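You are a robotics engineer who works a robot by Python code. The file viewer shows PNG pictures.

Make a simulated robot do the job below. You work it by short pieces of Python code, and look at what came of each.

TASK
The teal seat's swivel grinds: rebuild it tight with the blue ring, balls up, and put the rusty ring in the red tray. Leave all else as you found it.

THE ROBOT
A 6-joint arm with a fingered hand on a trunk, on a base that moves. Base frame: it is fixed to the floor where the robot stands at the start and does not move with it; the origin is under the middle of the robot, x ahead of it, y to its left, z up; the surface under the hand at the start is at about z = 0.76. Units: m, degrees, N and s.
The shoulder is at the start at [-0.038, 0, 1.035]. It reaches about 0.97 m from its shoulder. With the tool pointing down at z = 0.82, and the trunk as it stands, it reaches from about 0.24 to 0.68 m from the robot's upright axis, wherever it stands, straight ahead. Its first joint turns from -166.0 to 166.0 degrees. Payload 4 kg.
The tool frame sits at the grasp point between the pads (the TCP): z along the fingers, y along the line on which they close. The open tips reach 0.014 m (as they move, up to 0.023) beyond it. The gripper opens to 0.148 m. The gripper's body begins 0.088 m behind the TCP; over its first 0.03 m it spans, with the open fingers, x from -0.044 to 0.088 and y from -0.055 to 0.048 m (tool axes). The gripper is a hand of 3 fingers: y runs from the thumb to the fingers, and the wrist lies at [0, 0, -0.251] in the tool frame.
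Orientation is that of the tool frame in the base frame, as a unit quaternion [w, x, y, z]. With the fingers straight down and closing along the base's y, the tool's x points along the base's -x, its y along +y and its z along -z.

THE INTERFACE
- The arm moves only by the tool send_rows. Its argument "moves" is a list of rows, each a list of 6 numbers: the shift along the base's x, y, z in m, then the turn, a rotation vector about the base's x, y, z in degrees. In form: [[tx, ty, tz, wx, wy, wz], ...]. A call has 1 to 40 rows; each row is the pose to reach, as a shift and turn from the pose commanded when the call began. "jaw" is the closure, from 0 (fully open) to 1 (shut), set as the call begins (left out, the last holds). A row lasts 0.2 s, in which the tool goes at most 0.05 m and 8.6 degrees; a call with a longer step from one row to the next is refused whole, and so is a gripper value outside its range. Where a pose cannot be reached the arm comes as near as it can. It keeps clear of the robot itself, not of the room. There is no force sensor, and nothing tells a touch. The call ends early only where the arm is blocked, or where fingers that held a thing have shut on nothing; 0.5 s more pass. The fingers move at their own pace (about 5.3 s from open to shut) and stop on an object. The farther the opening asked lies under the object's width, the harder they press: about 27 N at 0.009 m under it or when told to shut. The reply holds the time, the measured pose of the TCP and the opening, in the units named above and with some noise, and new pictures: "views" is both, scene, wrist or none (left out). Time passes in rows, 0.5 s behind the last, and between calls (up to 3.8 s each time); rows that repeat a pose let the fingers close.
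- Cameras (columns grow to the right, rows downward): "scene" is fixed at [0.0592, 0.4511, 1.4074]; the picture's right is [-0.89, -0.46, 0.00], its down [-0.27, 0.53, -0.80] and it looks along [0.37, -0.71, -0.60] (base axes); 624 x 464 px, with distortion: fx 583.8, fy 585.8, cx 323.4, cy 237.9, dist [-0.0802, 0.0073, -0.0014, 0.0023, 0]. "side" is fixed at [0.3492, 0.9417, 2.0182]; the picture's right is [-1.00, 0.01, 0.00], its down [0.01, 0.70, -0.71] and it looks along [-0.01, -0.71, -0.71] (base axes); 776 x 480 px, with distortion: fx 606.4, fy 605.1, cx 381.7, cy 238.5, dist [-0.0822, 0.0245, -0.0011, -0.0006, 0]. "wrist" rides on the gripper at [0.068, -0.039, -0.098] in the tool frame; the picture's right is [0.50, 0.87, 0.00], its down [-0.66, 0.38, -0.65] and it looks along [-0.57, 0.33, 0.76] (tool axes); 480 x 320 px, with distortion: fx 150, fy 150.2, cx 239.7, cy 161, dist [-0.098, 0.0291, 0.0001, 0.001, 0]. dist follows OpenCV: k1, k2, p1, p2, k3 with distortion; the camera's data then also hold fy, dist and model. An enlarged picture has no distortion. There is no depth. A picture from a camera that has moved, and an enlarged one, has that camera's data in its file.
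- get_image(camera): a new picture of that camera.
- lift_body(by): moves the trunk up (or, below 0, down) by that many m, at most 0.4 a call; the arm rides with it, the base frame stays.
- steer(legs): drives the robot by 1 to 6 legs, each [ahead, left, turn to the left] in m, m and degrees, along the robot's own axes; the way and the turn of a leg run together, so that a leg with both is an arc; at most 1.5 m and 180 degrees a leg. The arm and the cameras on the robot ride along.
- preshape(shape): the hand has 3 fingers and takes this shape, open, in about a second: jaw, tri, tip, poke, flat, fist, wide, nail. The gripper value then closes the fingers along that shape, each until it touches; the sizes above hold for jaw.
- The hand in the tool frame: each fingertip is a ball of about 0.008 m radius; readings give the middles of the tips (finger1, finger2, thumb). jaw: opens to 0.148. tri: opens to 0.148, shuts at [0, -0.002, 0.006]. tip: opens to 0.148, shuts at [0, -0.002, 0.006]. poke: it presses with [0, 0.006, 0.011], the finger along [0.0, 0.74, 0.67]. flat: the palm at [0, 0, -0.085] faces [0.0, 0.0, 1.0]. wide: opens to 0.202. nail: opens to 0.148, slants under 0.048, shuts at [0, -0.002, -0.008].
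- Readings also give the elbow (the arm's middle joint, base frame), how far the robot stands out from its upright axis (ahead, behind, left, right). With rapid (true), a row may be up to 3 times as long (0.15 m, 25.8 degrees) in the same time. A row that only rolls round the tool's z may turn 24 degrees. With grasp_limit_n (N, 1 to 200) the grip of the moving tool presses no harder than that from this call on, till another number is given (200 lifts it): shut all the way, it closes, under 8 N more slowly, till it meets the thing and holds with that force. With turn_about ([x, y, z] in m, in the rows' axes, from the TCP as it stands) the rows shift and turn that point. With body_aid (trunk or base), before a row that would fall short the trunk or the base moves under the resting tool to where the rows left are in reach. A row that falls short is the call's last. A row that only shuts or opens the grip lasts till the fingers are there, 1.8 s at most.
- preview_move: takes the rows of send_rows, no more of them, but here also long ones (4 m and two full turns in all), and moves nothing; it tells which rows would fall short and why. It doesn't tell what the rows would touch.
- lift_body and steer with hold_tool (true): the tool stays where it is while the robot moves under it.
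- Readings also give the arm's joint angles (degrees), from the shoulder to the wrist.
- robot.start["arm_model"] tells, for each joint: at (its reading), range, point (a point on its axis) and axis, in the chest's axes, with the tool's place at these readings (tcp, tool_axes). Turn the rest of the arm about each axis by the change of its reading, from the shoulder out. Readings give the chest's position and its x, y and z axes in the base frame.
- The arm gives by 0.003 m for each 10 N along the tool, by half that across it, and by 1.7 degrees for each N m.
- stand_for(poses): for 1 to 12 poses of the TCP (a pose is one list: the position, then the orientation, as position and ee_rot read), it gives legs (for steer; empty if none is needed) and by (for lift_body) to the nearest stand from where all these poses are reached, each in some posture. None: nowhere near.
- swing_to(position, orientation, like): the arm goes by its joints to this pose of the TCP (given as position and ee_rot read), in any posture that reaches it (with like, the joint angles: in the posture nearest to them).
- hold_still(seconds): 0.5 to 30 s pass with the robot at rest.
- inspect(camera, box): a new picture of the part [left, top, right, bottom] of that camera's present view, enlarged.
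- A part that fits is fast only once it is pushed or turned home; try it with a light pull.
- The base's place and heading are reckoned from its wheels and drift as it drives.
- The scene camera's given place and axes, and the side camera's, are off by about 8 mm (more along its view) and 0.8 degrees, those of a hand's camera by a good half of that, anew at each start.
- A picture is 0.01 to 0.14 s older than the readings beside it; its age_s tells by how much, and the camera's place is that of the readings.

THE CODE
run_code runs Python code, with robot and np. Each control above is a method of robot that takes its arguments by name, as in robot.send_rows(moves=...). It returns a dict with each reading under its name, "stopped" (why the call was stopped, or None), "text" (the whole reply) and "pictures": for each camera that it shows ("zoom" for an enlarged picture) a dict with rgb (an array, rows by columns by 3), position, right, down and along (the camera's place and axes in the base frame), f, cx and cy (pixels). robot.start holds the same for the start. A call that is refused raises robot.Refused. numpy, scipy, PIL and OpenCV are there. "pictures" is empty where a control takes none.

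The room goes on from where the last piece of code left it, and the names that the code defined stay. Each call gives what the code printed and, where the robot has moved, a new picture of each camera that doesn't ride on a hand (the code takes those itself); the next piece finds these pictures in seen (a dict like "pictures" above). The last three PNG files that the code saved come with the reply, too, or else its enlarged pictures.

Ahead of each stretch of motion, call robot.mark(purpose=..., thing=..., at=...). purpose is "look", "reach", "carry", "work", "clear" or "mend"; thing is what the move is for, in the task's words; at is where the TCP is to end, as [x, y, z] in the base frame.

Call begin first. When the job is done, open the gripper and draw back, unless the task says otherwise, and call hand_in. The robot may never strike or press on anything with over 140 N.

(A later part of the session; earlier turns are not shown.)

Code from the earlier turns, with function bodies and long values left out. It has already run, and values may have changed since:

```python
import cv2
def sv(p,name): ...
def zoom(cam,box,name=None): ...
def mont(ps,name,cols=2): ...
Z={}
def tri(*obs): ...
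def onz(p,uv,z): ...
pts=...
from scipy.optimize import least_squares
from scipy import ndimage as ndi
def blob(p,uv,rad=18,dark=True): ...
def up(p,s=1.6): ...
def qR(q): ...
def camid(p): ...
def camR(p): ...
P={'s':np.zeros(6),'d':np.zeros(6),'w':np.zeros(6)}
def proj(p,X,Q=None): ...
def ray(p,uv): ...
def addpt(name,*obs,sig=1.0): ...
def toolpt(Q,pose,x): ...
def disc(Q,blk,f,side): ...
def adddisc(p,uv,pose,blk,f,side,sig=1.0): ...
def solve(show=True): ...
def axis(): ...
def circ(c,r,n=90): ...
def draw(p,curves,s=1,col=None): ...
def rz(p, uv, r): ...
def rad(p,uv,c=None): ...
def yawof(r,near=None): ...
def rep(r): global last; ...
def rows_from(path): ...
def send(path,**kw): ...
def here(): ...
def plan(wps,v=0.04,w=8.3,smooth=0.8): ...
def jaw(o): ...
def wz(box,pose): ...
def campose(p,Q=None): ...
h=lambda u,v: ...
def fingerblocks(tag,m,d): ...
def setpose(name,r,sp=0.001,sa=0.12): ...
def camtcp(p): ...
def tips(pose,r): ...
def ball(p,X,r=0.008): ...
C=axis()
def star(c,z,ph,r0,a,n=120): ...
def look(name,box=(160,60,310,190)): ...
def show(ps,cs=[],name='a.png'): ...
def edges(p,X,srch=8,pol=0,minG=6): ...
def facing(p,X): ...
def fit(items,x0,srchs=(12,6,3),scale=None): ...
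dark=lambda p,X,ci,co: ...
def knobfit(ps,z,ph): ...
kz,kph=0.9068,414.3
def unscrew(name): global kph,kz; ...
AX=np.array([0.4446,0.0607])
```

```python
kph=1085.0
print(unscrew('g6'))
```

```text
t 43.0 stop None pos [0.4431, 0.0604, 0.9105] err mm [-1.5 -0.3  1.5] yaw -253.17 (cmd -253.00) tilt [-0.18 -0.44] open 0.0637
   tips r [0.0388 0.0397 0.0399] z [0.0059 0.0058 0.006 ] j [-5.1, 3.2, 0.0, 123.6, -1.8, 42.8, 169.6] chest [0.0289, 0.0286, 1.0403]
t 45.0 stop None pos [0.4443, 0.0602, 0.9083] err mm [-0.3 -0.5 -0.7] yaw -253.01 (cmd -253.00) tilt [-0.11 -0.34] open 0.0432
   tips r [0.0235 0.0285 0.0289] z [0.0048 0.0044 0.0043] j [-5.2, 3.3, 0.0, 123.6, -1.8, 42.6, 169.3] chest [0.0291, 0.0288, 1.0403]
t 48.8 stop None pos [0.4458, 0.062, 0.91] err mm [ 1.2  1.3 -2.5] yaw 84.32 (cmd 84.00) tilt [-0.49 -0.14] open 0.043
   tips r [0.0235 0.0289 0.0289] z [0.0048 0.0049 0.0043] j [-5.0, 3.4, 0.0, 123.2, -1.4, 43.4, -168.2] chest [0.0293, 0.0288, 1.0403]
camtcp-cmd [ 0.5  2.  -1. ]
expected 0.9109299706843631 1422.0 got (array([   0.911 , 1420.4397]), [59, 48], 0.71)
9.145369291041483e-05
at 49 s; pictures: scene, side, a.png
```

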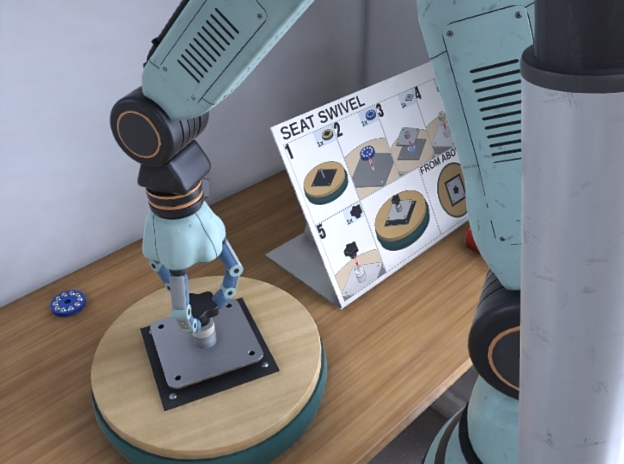

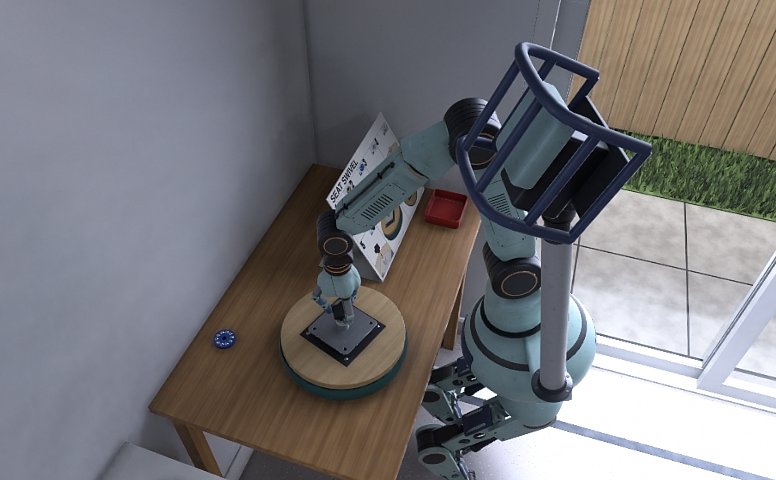

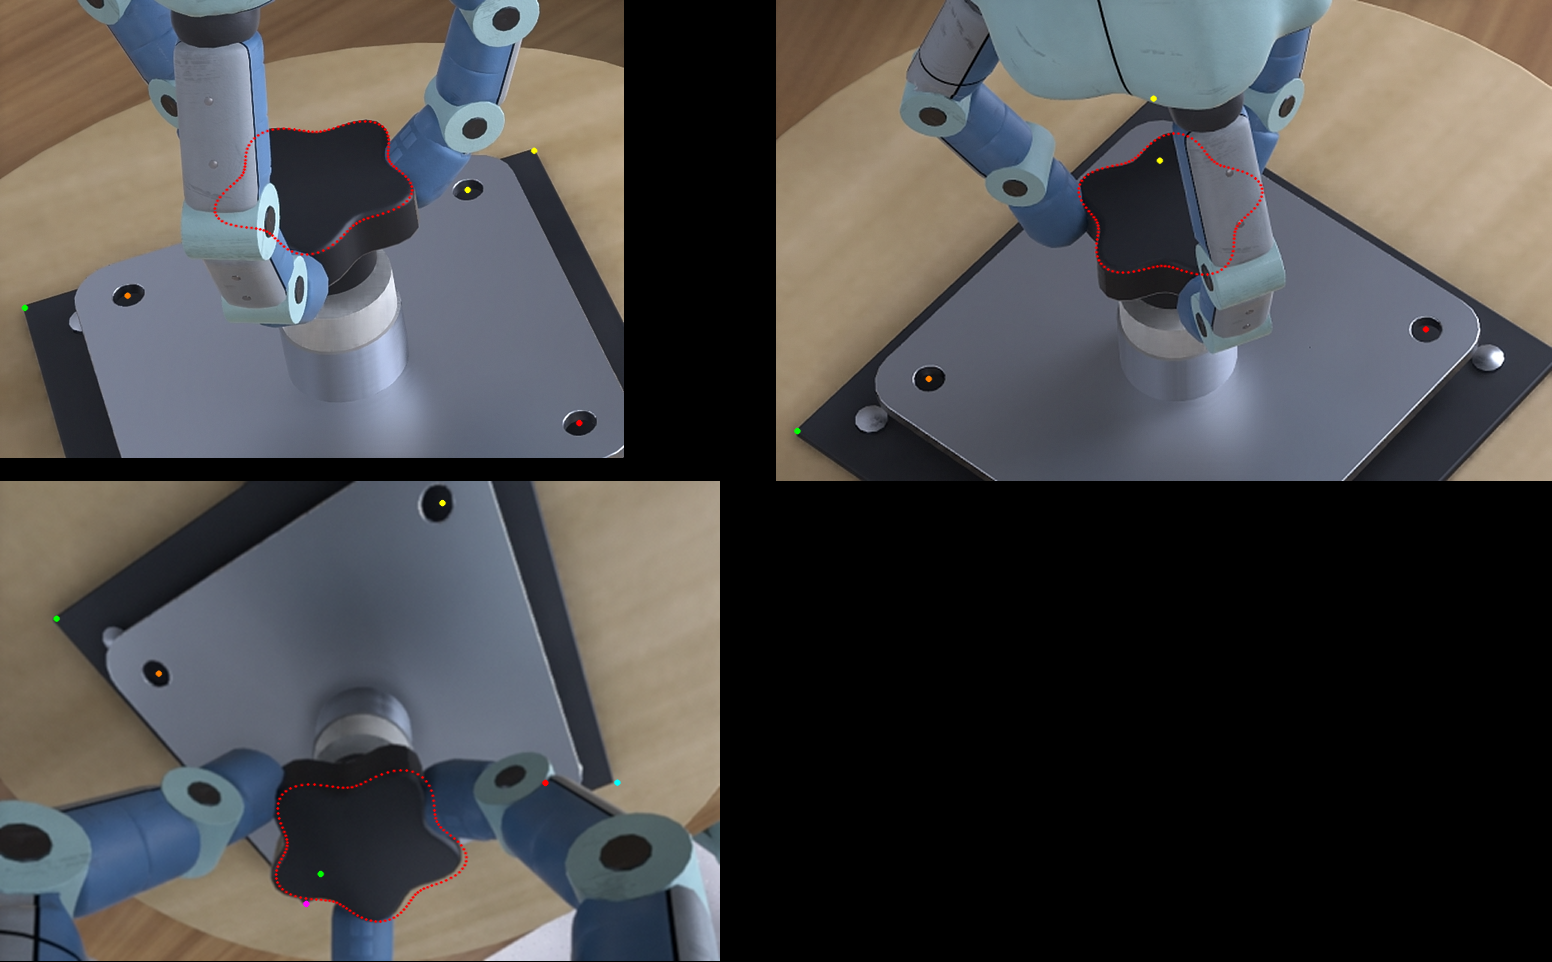

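```python
kph=1421.0
print(unscrew('g7'))
```

```text
t 53.6 stop None pos [0.444, 0.0608, 0.9122] err mm [-0.6  0.1  1.7] yaw -253.17 (cmd -253.00) tilt [-0.02 -0.41] open 0.0656
   tips r [0.0397 0.0404 0.0413] z [0.0056 0.0063 0.005 ] j [-5.2, 3.1, 0.0, 123.7, -2.1, 42.9, 169.9] chest [0.0288, 0.0286, 1.0403]
t 56.2 stop None pos [0.4441, 0.0594, 0.9106] err mm [-0.5 -1.3  0.1] yaw -253.17 (cmd -253.00) tilt [-0.16 -0.6 ] open 0.0408
   tips r [0.0273 0.029  0.025 ] z [0.0052 0.0046 0.0046] j [-5.3, 3.2, 0.0, 123.7, -2.2, 42.9, 169.9] chest [0.029, 0.0284, 1.0403]
t 60.0 stop None pos [0.4429, 0.0611, 0.9148] err mm [-1.7  0.4  0.8] yaw 83.92 (cmd 84.00) tilt [-0.32  0.02] open 0.0412
   tips r [0.026  0.0278 0.0261] z [0.0047 0.005  0.0049] j [-4.9, 2.7, 0.0, 123.3, -1.2, 43.8, -168.2] chest [0.027, 0.0301, 1.0401]
camtcp-cmd [-0.   1.6  0.7]
expected 0.9124255910439402 1758.0 got (array([   0.9159, 1759.9676]), [46, 40], 0.79)
0.003473601675158977
at 60 s; pictures: scene, side, a.png
```

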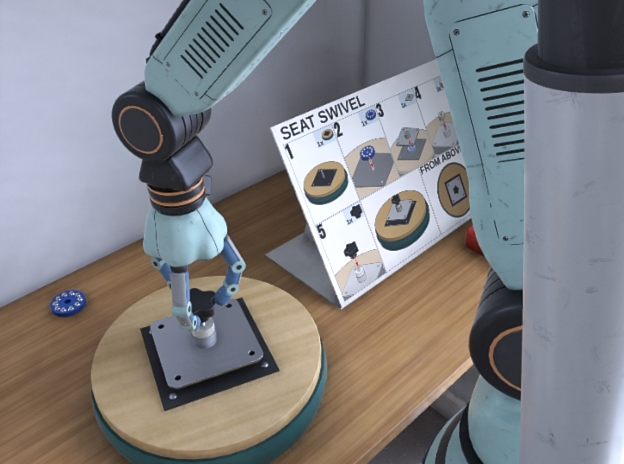

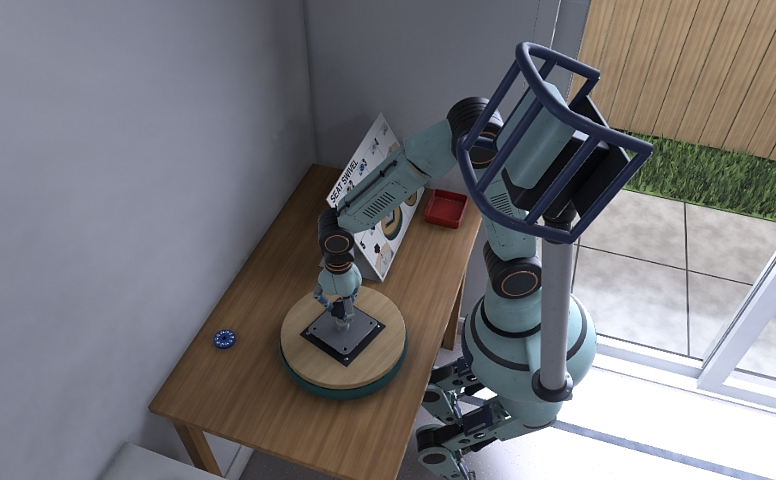

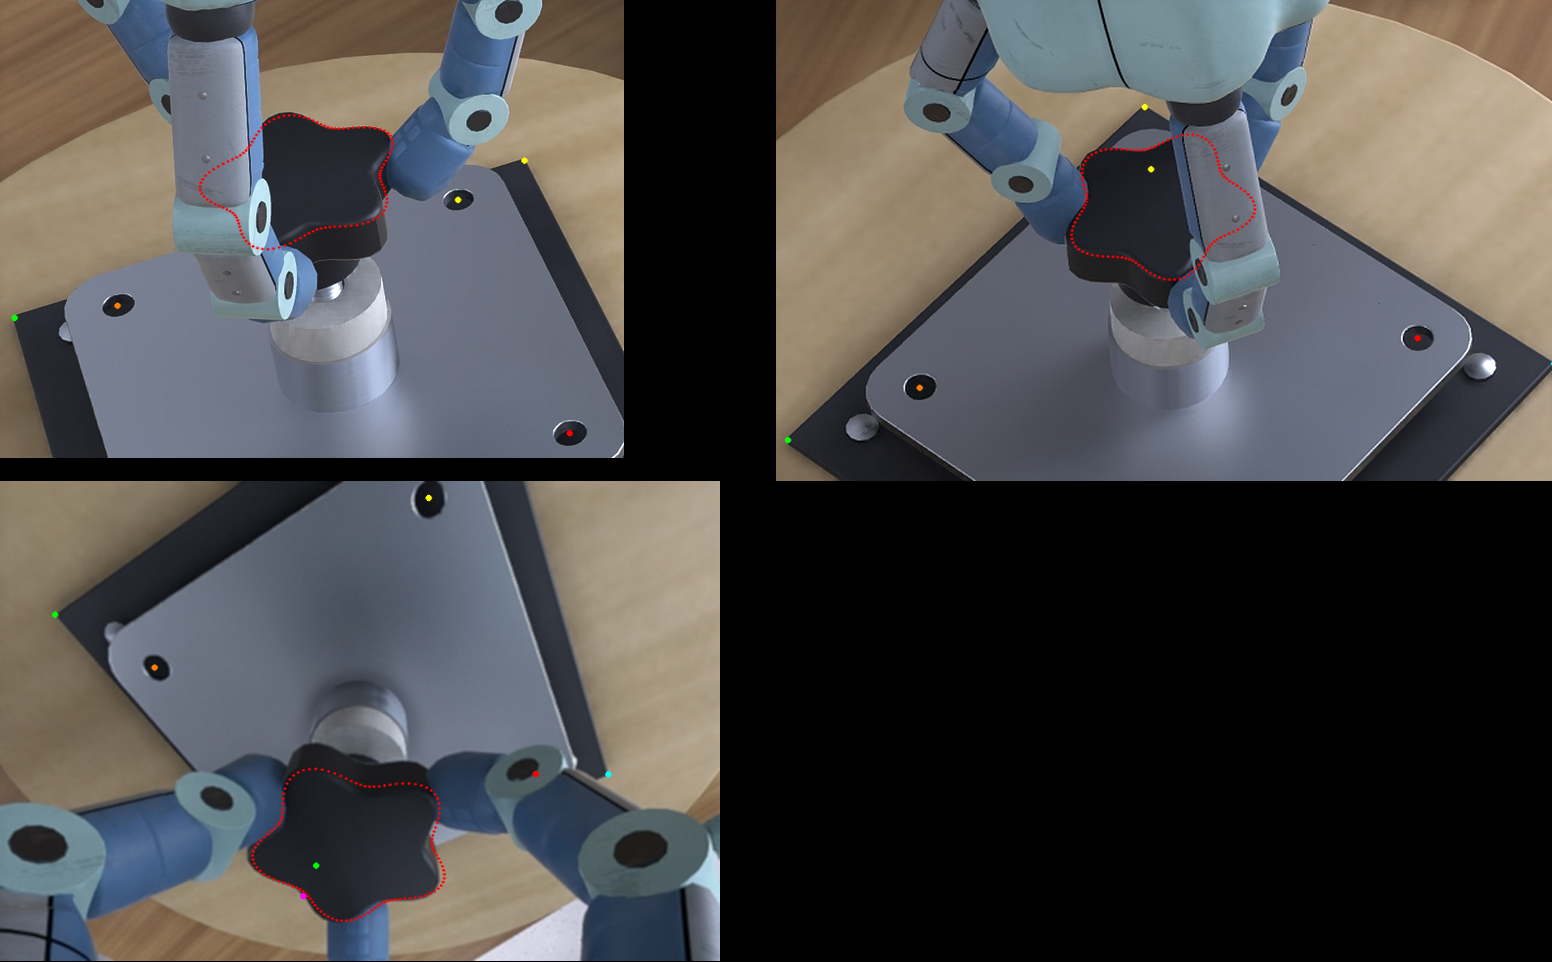

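```python
p=zoom('scene',[150,395,180,417]); q=zoom('side',[334,356,358,372]); 
mont([draw(p,[P['blackD'],P['blackD']-[0,0,.002],P['blackD']-[0,0,.004]]),draw(q,[P['blackD'],P['blackD']-[0,0,.002],P['blackD']-[0,0,.004]])],'b.png')
KP=np.array([0.513,0.149])
robot.mark(purpose='carry',thing='star knob (set aside on the seat)',at=[KP[0],KP[1],0.853])
path=plan([[AX[0],AX[1],0.945,84],[KP[0],KP[1],0.94,70],[KP[0],KP[1],0.866,65]],v=[0.01,0.035,0.03])
print(robot.preview_move(moves=rows_from(path))['text'])
r=send(path)
ps=look('k1'); show(ps,[star(KP,0.868,kph-19,.0222,.003)])
Z['s_st']=zoom('scene',[175,305,235,352]);Z['d_st']=zoom('side',[324,306,362,334]);mont([Z['s_st'],Z['d_st']],'c.png')
```

```text
every row is in reach
fingertips at the last pose, as now bent (base frame): [[0.491, 0.133, 0.862], [0.511, 0.177, 0.862], [0.536, 0.138, 0.862]]
t 62.7 stop None pos [0.5116, 0.1494, 0.8666] err mm [-1.4  0.4  0.6] yaw 65.00 (cmd 65.00) tilt [-0.16  0.04] open 0.0416
   tips r [0.0262 0.0276 0.0267] z [0.0054 0.0046 0.005 ] j [-15.5, 17.7, 0.0, 109.9, -4.0, 42.4, -136.7] chest [0.0274, 0.0303, 1.0402]
camtcp-cmd [ 0.4  0.6 -0. ]
at 63 s; pictures: scene, side, b.png, a.png, c.png
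```

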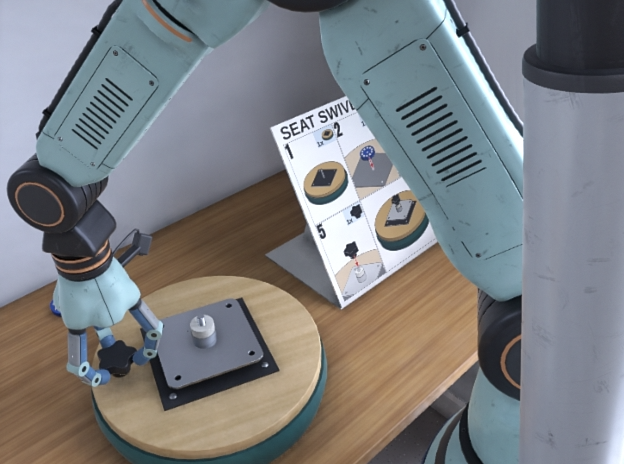

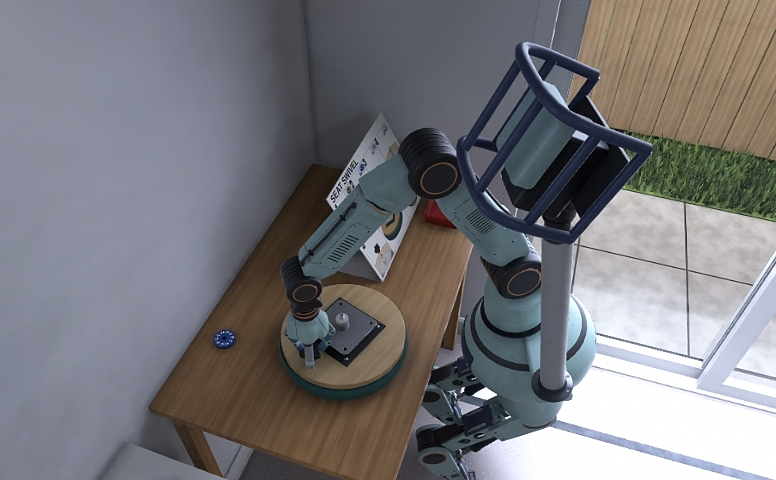

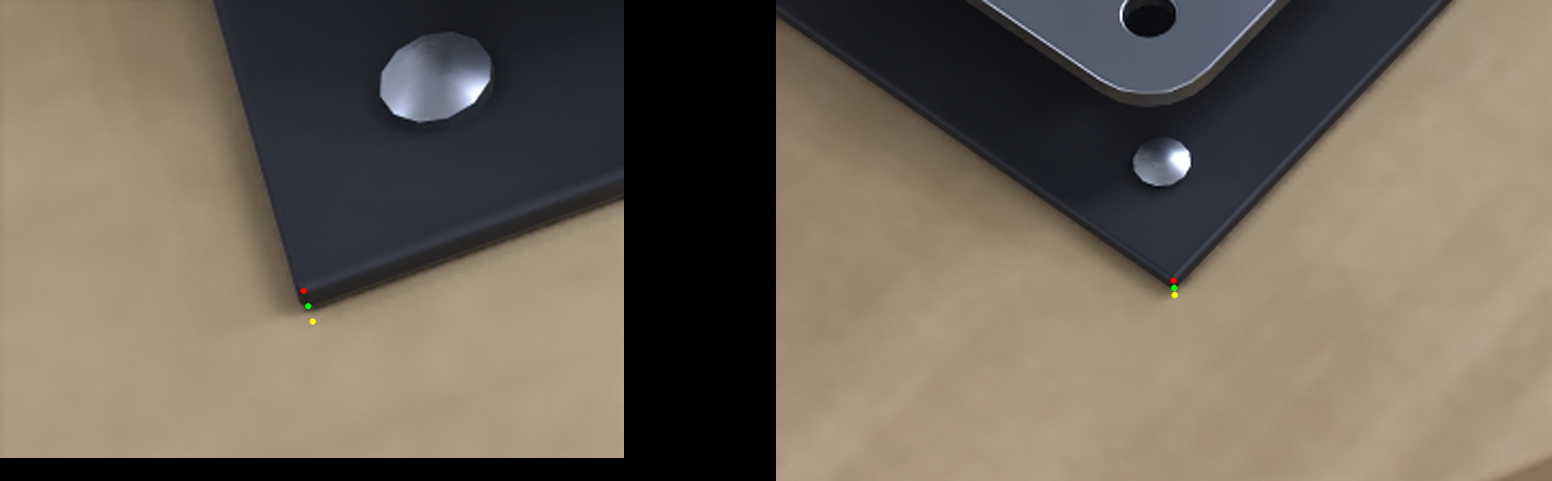

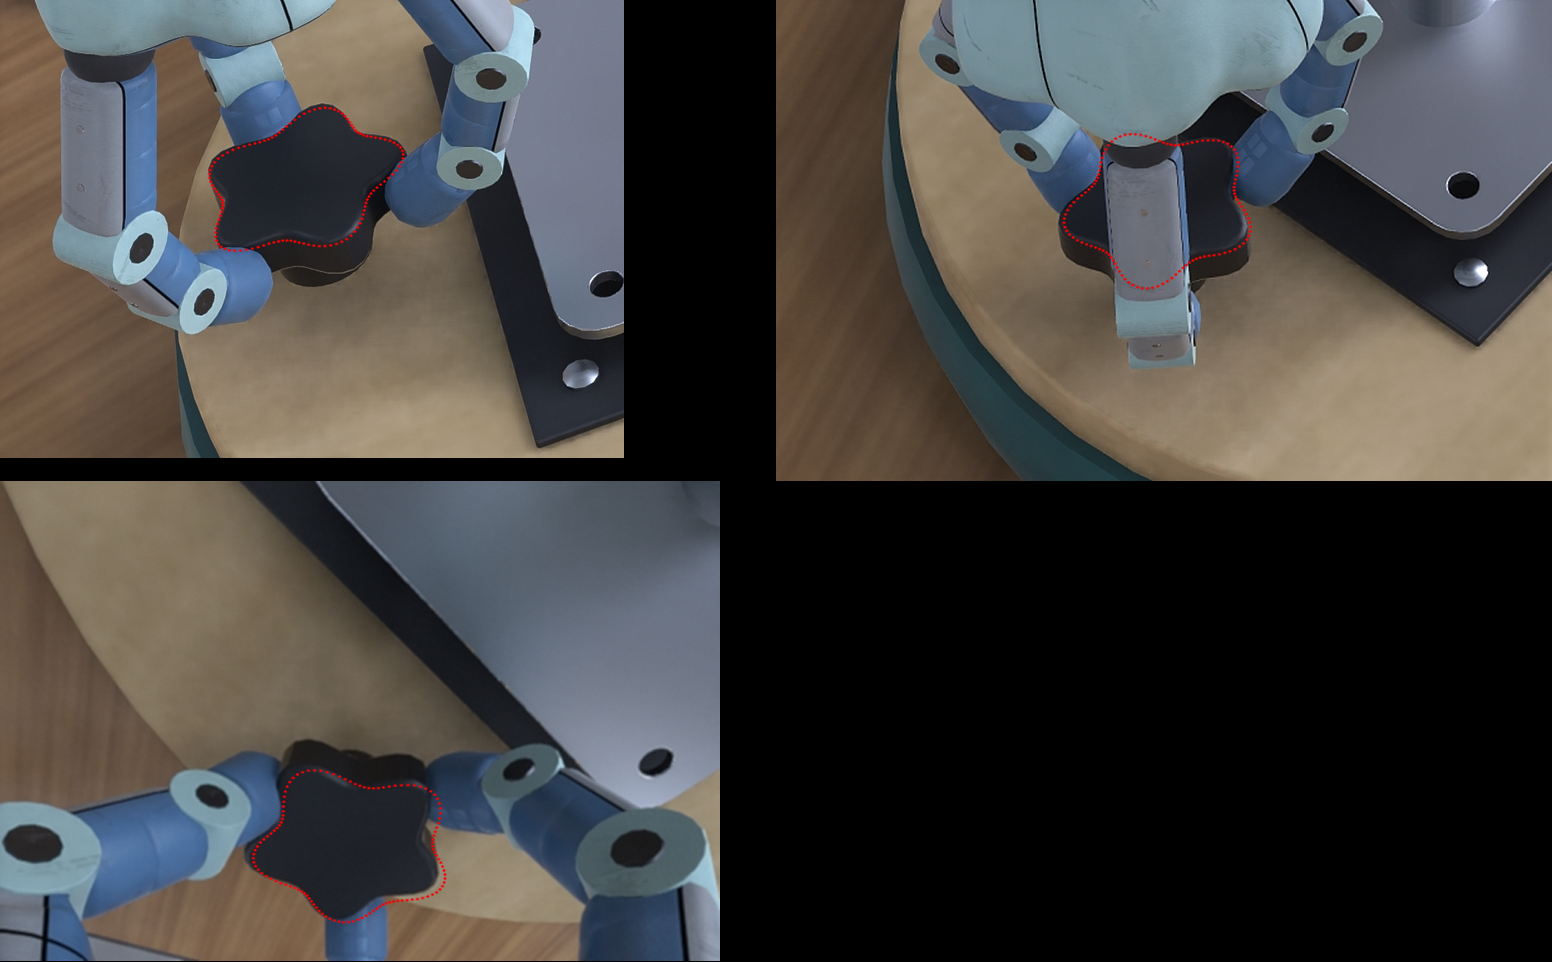

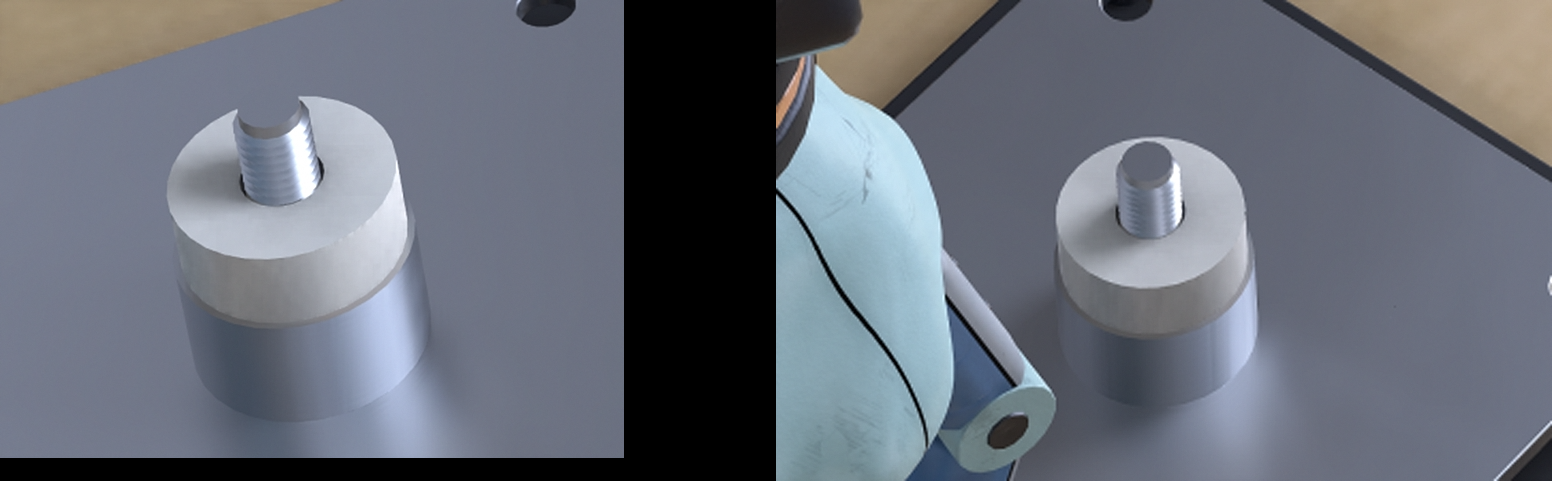

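```python
def circ(c,r,n=120):
    a=np.linspace(0,2*np.pi,n,endpoint=False); return np.array(c[:3])+np.stack([r*np.cos(a),r*np.sin(a),0*a],1)
anyp=lambda p,X,ci,co:np.ones(len(X),bool)
near=lambda p,X,ci,co:facing(p,X)>0.2
far=lambda p,X,ci,co:facing(p,X)<-0.1
st=[Z['s_st'],Z['d_st']]
print('spacer top',fit([(p,lambda x:circ(x,x[3]),anyp,0) for p in st],[C[0],C[1],0.878,0.015]))
print('hub bottom',fit([(p,lambda x:circ([x[0],x[1],0.8478],x[2]),near,0) for p in st],[C[0],C[1],0.016]))
print('stud top',tri((st[0],(268,112)),(st[1],(371,164))), fit([(p,lambda x:circ(x,x[3]),anyp,0) for p in st],[C[0],C[1],0.8925,0.004],(4,3,2)))
print([rad(st[0],uv) for uv in [(237,150),(315,140)]],[rad(st[1],uv) for uv in [(342,195),(405,192)]])
r=send(plan([[KP[0],KP[1],0.8525,65]],v=0.008))
robot.mark(purpose='clear',thing='star knob',at=[KP[0],KP[1],0.90])
r=send([here()],jaw=jaw(0.061))
robot.mark(purpose='reach',thing='white spacer',at=[AX[0],AX[1],0.878])
r=send(plan([[KP[0],KP[1],0.885,65],[KP[0]-.01,KP[1]-.013,0.922,58],[AX[0],AX[1],0.922,30],[AX[0],AX[1],0.8775,25]],v=[0.02,0.035,0.035,0.025]))
ps=look('sp0'); show(ps,[P[k] for k in pts]+tips('sp0',last))
```

```text
spacer top (array([0.4446, 0.0611, 0.8778, 0.015 ]), [100, 111], 0.22)
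hub bottom (array([0.4446, 0.0611, 0.0158]), [8, 19], 0.23)
stud top (array([0.4445, 0.0612, 0.8899]), [np.float64(0.00014311570770271032), np.float64(0.00014311570770268812)]) (array([0.4447, 0.0609, 0.8915, 0.004 ]), [11, 40], 0.45)
[(0.00495, 0.8841), (-0.0051, 0.8829)] [(0.00486, 0.8827), (-0.00508, 0.8822)]
t 63.8 stop None pos [0.513, 0.1493, 0.8548] err mm [0.  0.3 2.3] yaw 65.00 (cmd 65.00) tilt [-0.1  -0.06] open 0.042
   tips r [0.0262 0.0271 0.0267] z [0.0054 0.0051 0.005 ] j [-15.3, 19.0, 0.0, 110.1, -4.1, 40.8, -136.8] chest [0.0274, 0.0304, 1.0402]
t 64.9 stop None pos [0.5124, 0.1485, 0.854] err mm [-0.6 -0.5  1.5] yaw 65.00 (cmd 65.00) tilt [-0.16  0.04] open 0.0613
   tips r [0.0387 0.0379 0.038 ] z [0.006  0.0064 0.0067] j [-15.3, 19.1, 0.0, 110.1, -4.1, 40.8, -136.8] chest [0.0274, 0.0303, 1.0402]
t 67.3 stop None pos [0.4439, 0.0604, 0.8779] err mm [-0.7 -0.3  0.4] yaw 24.82 (cmd 25.00) tilt [-0.34 -0.07] open 0.0607
   tips r [0.0381 0.0379 0.0382] z [0.0054 0.0064 0.0059] j [-4.9, 6.9, 0.0, 125.2, -1.6, 37.7, -108.7] chest [0.0275, 0.0303, 1.0402]
camtcp-cmd [ 0.9  0.4 -0.2]
at 67 s; pictures: scene, side, a.png
```

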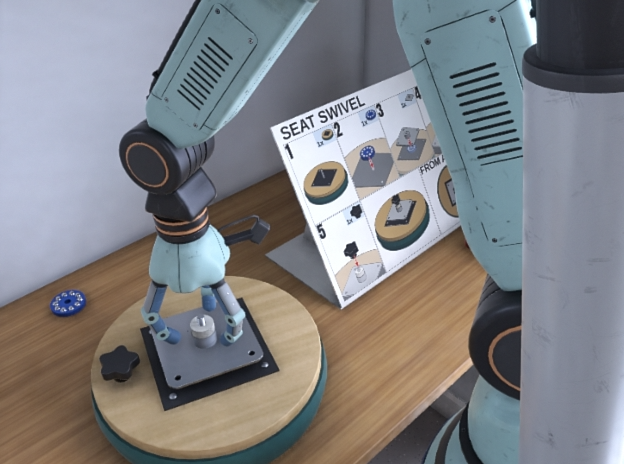

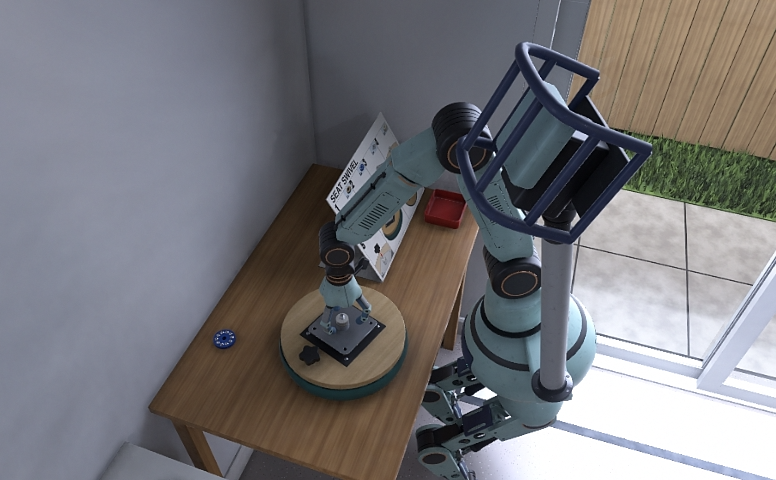

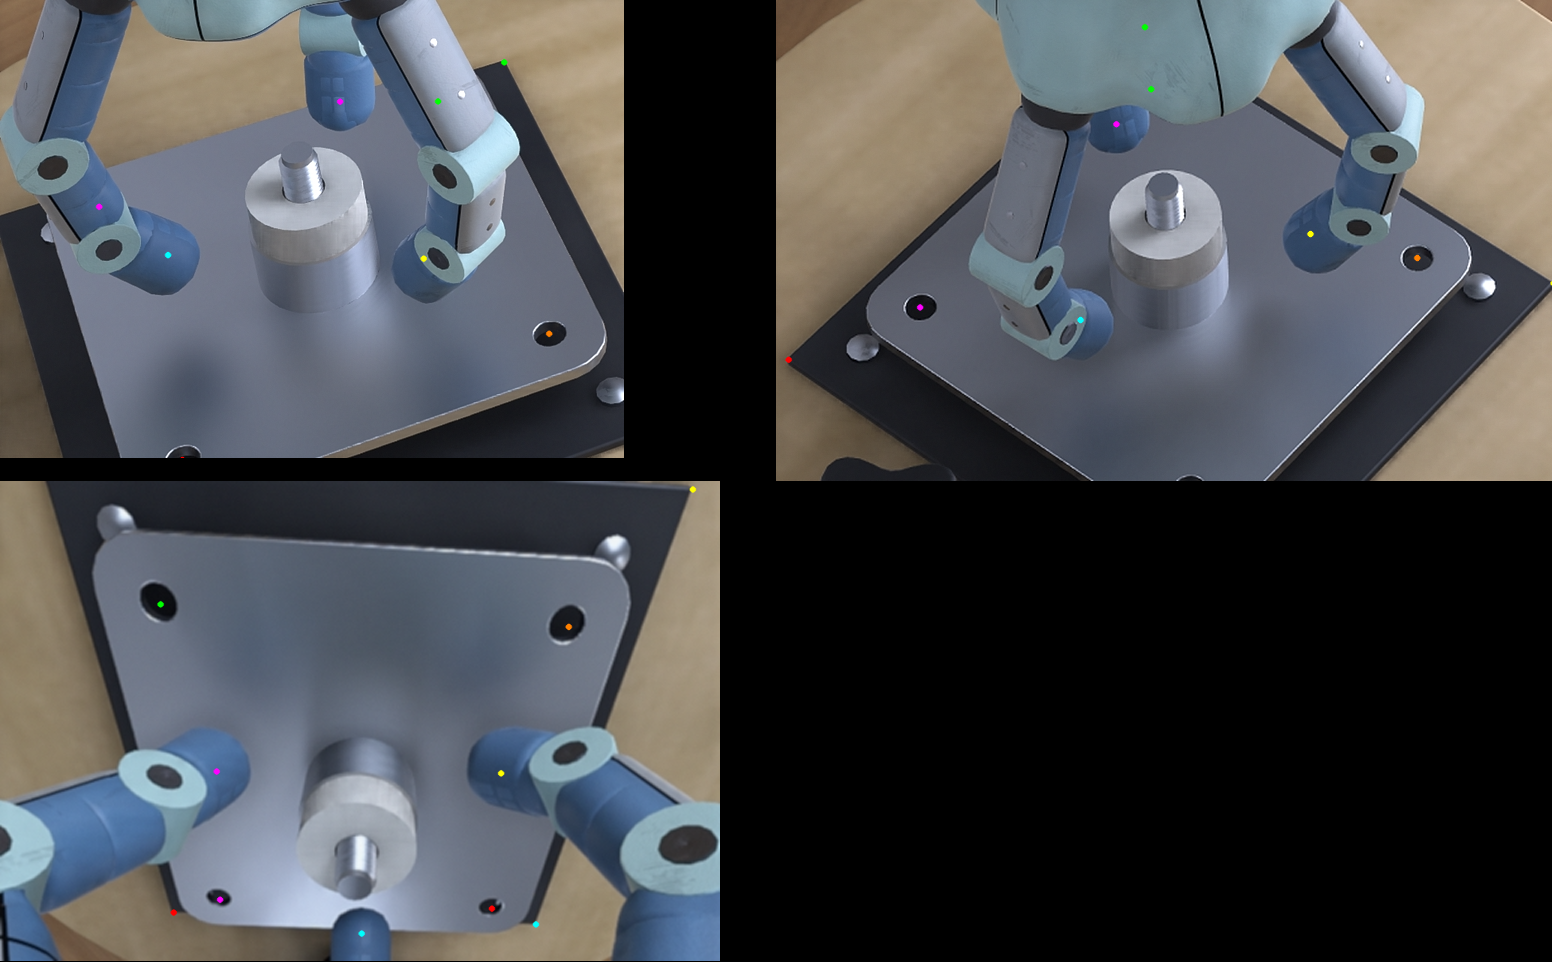

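```python
r=send([here()],jaw=1,grasp_limit_n=15)
ps=look('sp1'); show(ps,[circ([C[0],C[1],.8778],.015)],'b.png')
assert 0.022<r['opening']<0.032
SP=np.array([0.533,-0.008])
robot.mark(purpose='carry',thing='white spacer (set aside on the seat)',at=[SP[0],SP[1],0.839])
r=send(plan([[AX[0],AX[1],0.917,25]],v=0.01))
ps=look('sp2'); 
o=fit([(p,lambda x:circ(x,.015),anyp,0) for p in ps[:2]],[C[0],C[1],0.917]);print(o)
show(ps,[circ(o[0],.015),circ(o[0],.0055),circ(o[0]-[0,0,.012],.015)])
```

```text
t 69.9 stop None pos [0.4438, 0.0607, 0.8782] err mm [-0.8  0.   0.7] yaw 24.96 (cmd 25.00) tilt [-0.34 -0.07] open 0.0258
   tips r [0.0179 0.0205 0.0211] z [0.0059 0.0061 0.0048] j [-5.0, 6.8, 0.0, 125.2, -1.6, 37.7, -108.7] chest [0.0273, 0.0303, 1.0402]
camtcp-cmd [0.8 0.7 0.2]
t 71.6 stop None pos [0.4461, 0.0591, 0.9201] err mm [ 1.5 -1.6  3.1] yaw 24.96 (cmd 25.00) tilt [-0.31 -0.19] open 0.0258
   tips r [0.0185 0.0205 0.0211] z [0.0054 0.0061 0.0048] j [-4.9, 2.4, 0.0, 122.9, -1.4, 44.4, -109.0] chest [0.0274, 0.0303, 1.0402]
camtcp-cmd [1.  0.3 1.7]
(array([0.4461, 0.0595, 0.9186]), [116, 120], 0.31)
at 72 s; pictures: scene, side, b.png, a.png
```

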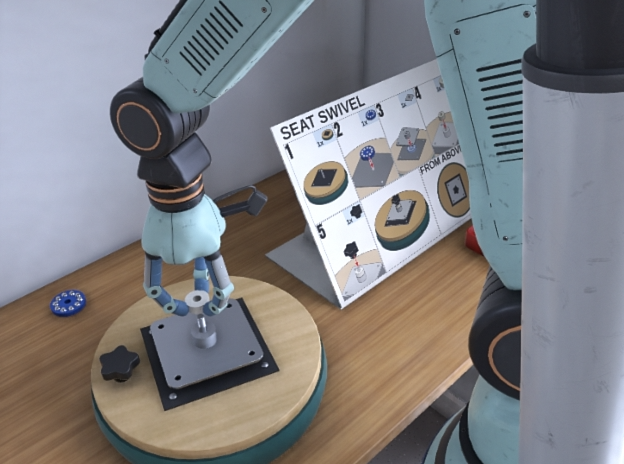

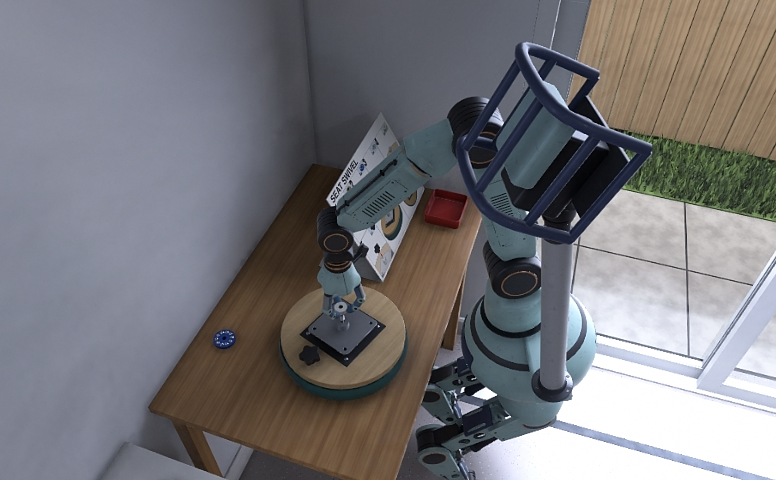

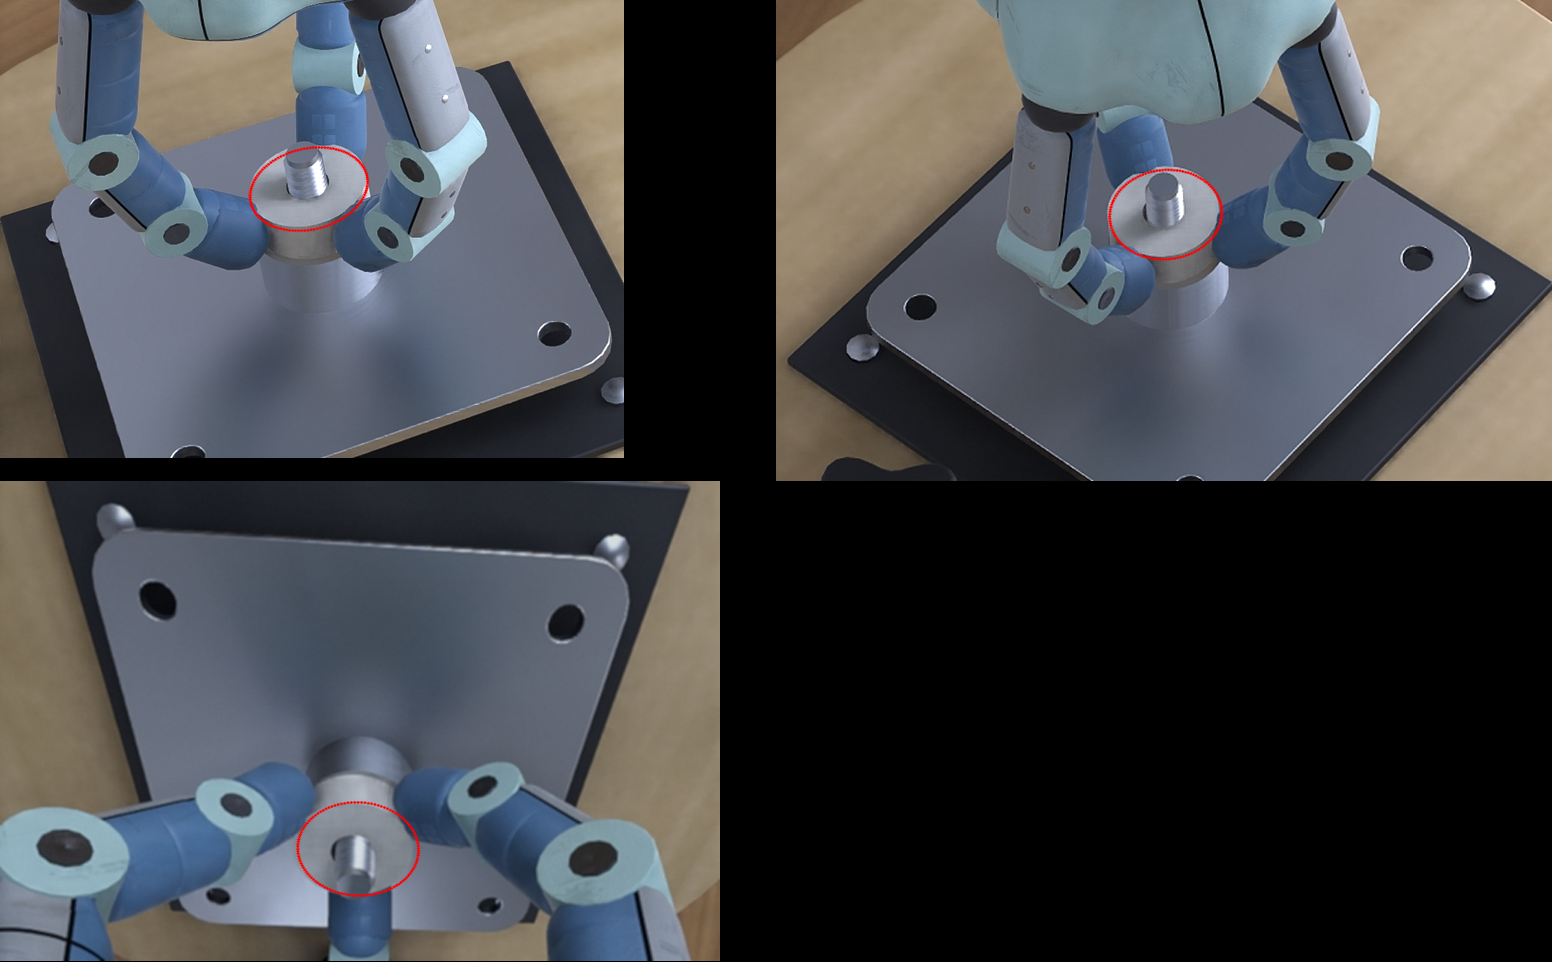

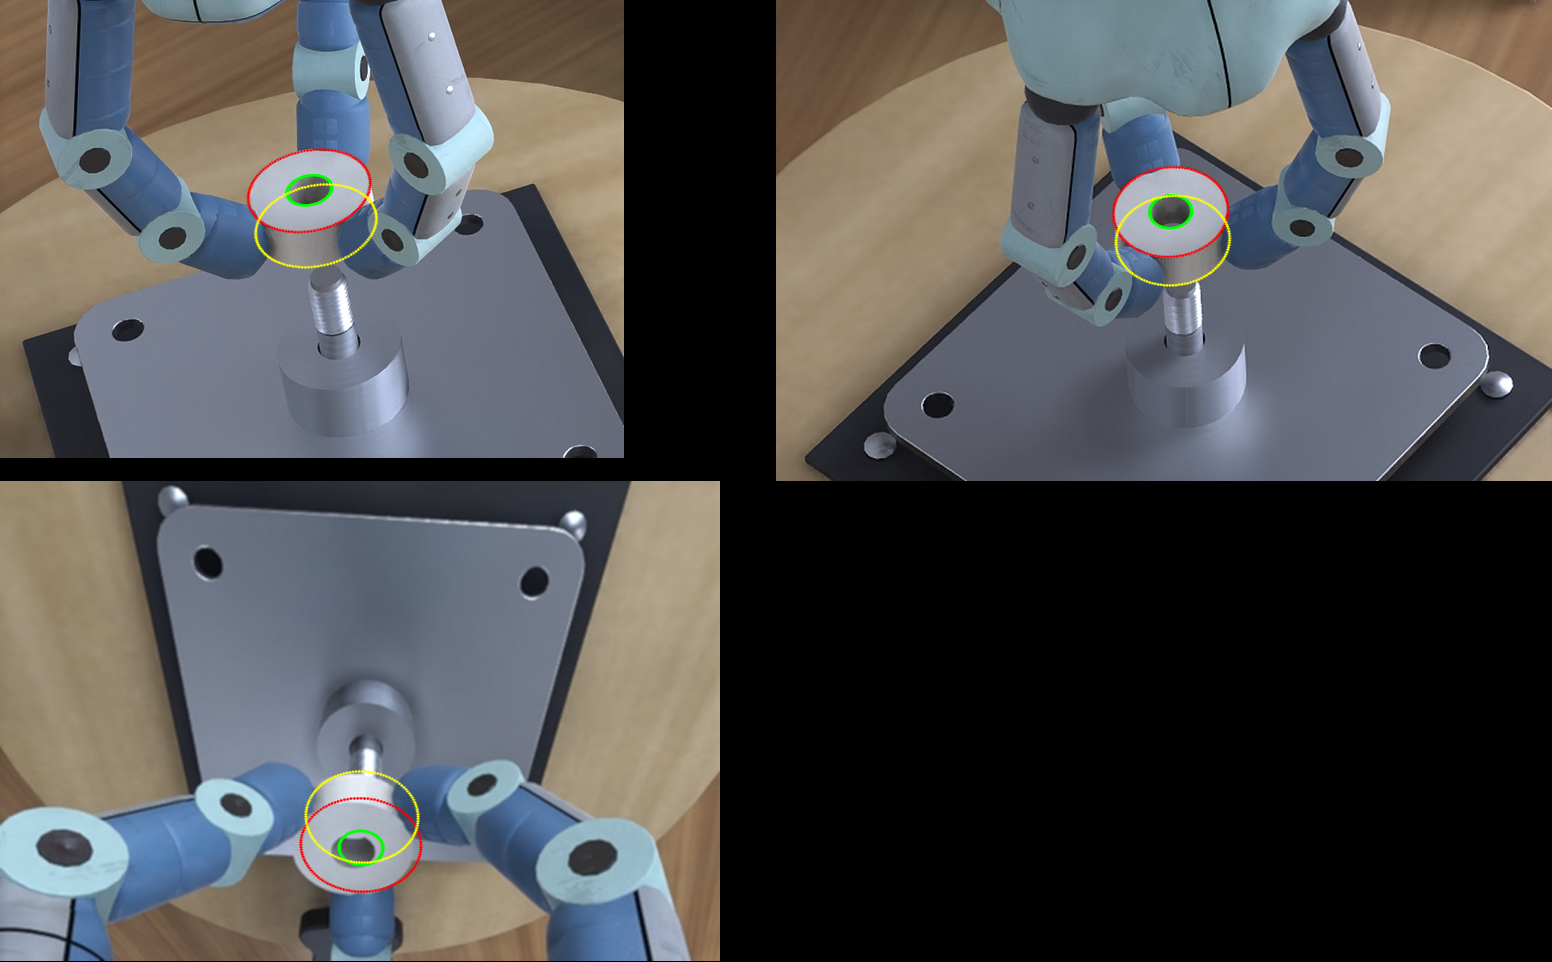

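```python
r=send(plan([[SP[0]-.015,SP[1]+.012,0.91,40],[SP[0],SP[1],0.87,45],[SP[0],SP[1],0.841,45]],v=[0.035,0.03,0.012]))
ps=look('sp3'); o=fit([(p,lambda x:circ(x,.015),anyp,0) for p in ps[:2]],[SP[0],SP[1],0.8415]);print(o)
show(ps,[circ(o[0],.015),circ(o[0]-[0,0,.012],.015)],'b.png')
assert o[0][2]<0.8445
robot.mark(purpose='clear',thing='white spacer',at=[SP[0],SP[1],0.88])
r=send([here()],jaw=jaw(0.048))
robot.mark(purpose='reach',thing='grey swivel plate (by its hub)',at=[AX[0],AX[1],0.865])
r=send(plan([[SP[0],SP[1],0.875,45],[SP[0]-.02,SP[1]+.015,0.918,40],[AX[0],AX[1],0.918,27],[AX[0],AX[1],0.8645,25]],v=[0.02,0.035,0.035,0.02]))
ps=look('pl0'); show(ps,[P[k] for k in pts]+tips('pl0',last))
```

```text
t 73.6 stop None pos [0.5328, -0.0089, 0.8427] err mm [-0.2 -0.9  1.7] yaw 44.77 (cmd 45.00) tilt [-0.62 -0.01] open 0.0258
   tips r [0.0185 0.0205 0.0211] z [0.0054 0.0061 0.0048] j [4.8, 20.9, 0.0, 108.6, 1.3, 40.5, -140.4] chest [0.0273, 0.0303, 1.0402]
camtcp-cmd [2.4 0.  3.4]
(array([ 0.5345, -0.0088,  0.8433]), [119, 107], 0.25)
t 75.3 stop None pos [0.5338, -0.0089, 0.8421] err mm [ 0.8 -0.9  1.1] yaw 44.77 (cmd 45.00) tilt [-0.62 -0.01] open 0.0431
   tips r [0.024  0.0237 0.0275] z [0.0038 0.0044 0.0038] j [4.8, 21.0, 0.0, 108.7, 1.3, 40.3, -140.3] chest [0.0274, 0.0303, 1.0402]
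t 77.8 stop None pos [0.4437, 0.0605, 0.8652] err mm [-0.9 -0.2  0.7] yaw 25.07 (cmd 25.00) tilt [-0.14  0.09] open 0.0488
   tips r [0.0326 0.0322 0.032 ] z [0.0055 0.006  0.006 ] j [-4.8, 8.5, 0.0, 125.8, -1.3, 35.4, -109.2] chest [0.0273, 0.0303, 1.0402]
camtcp-cmd [0.5 0.7 0.8]
at 78 s; pictures: scene, side, b.png, a.png
```

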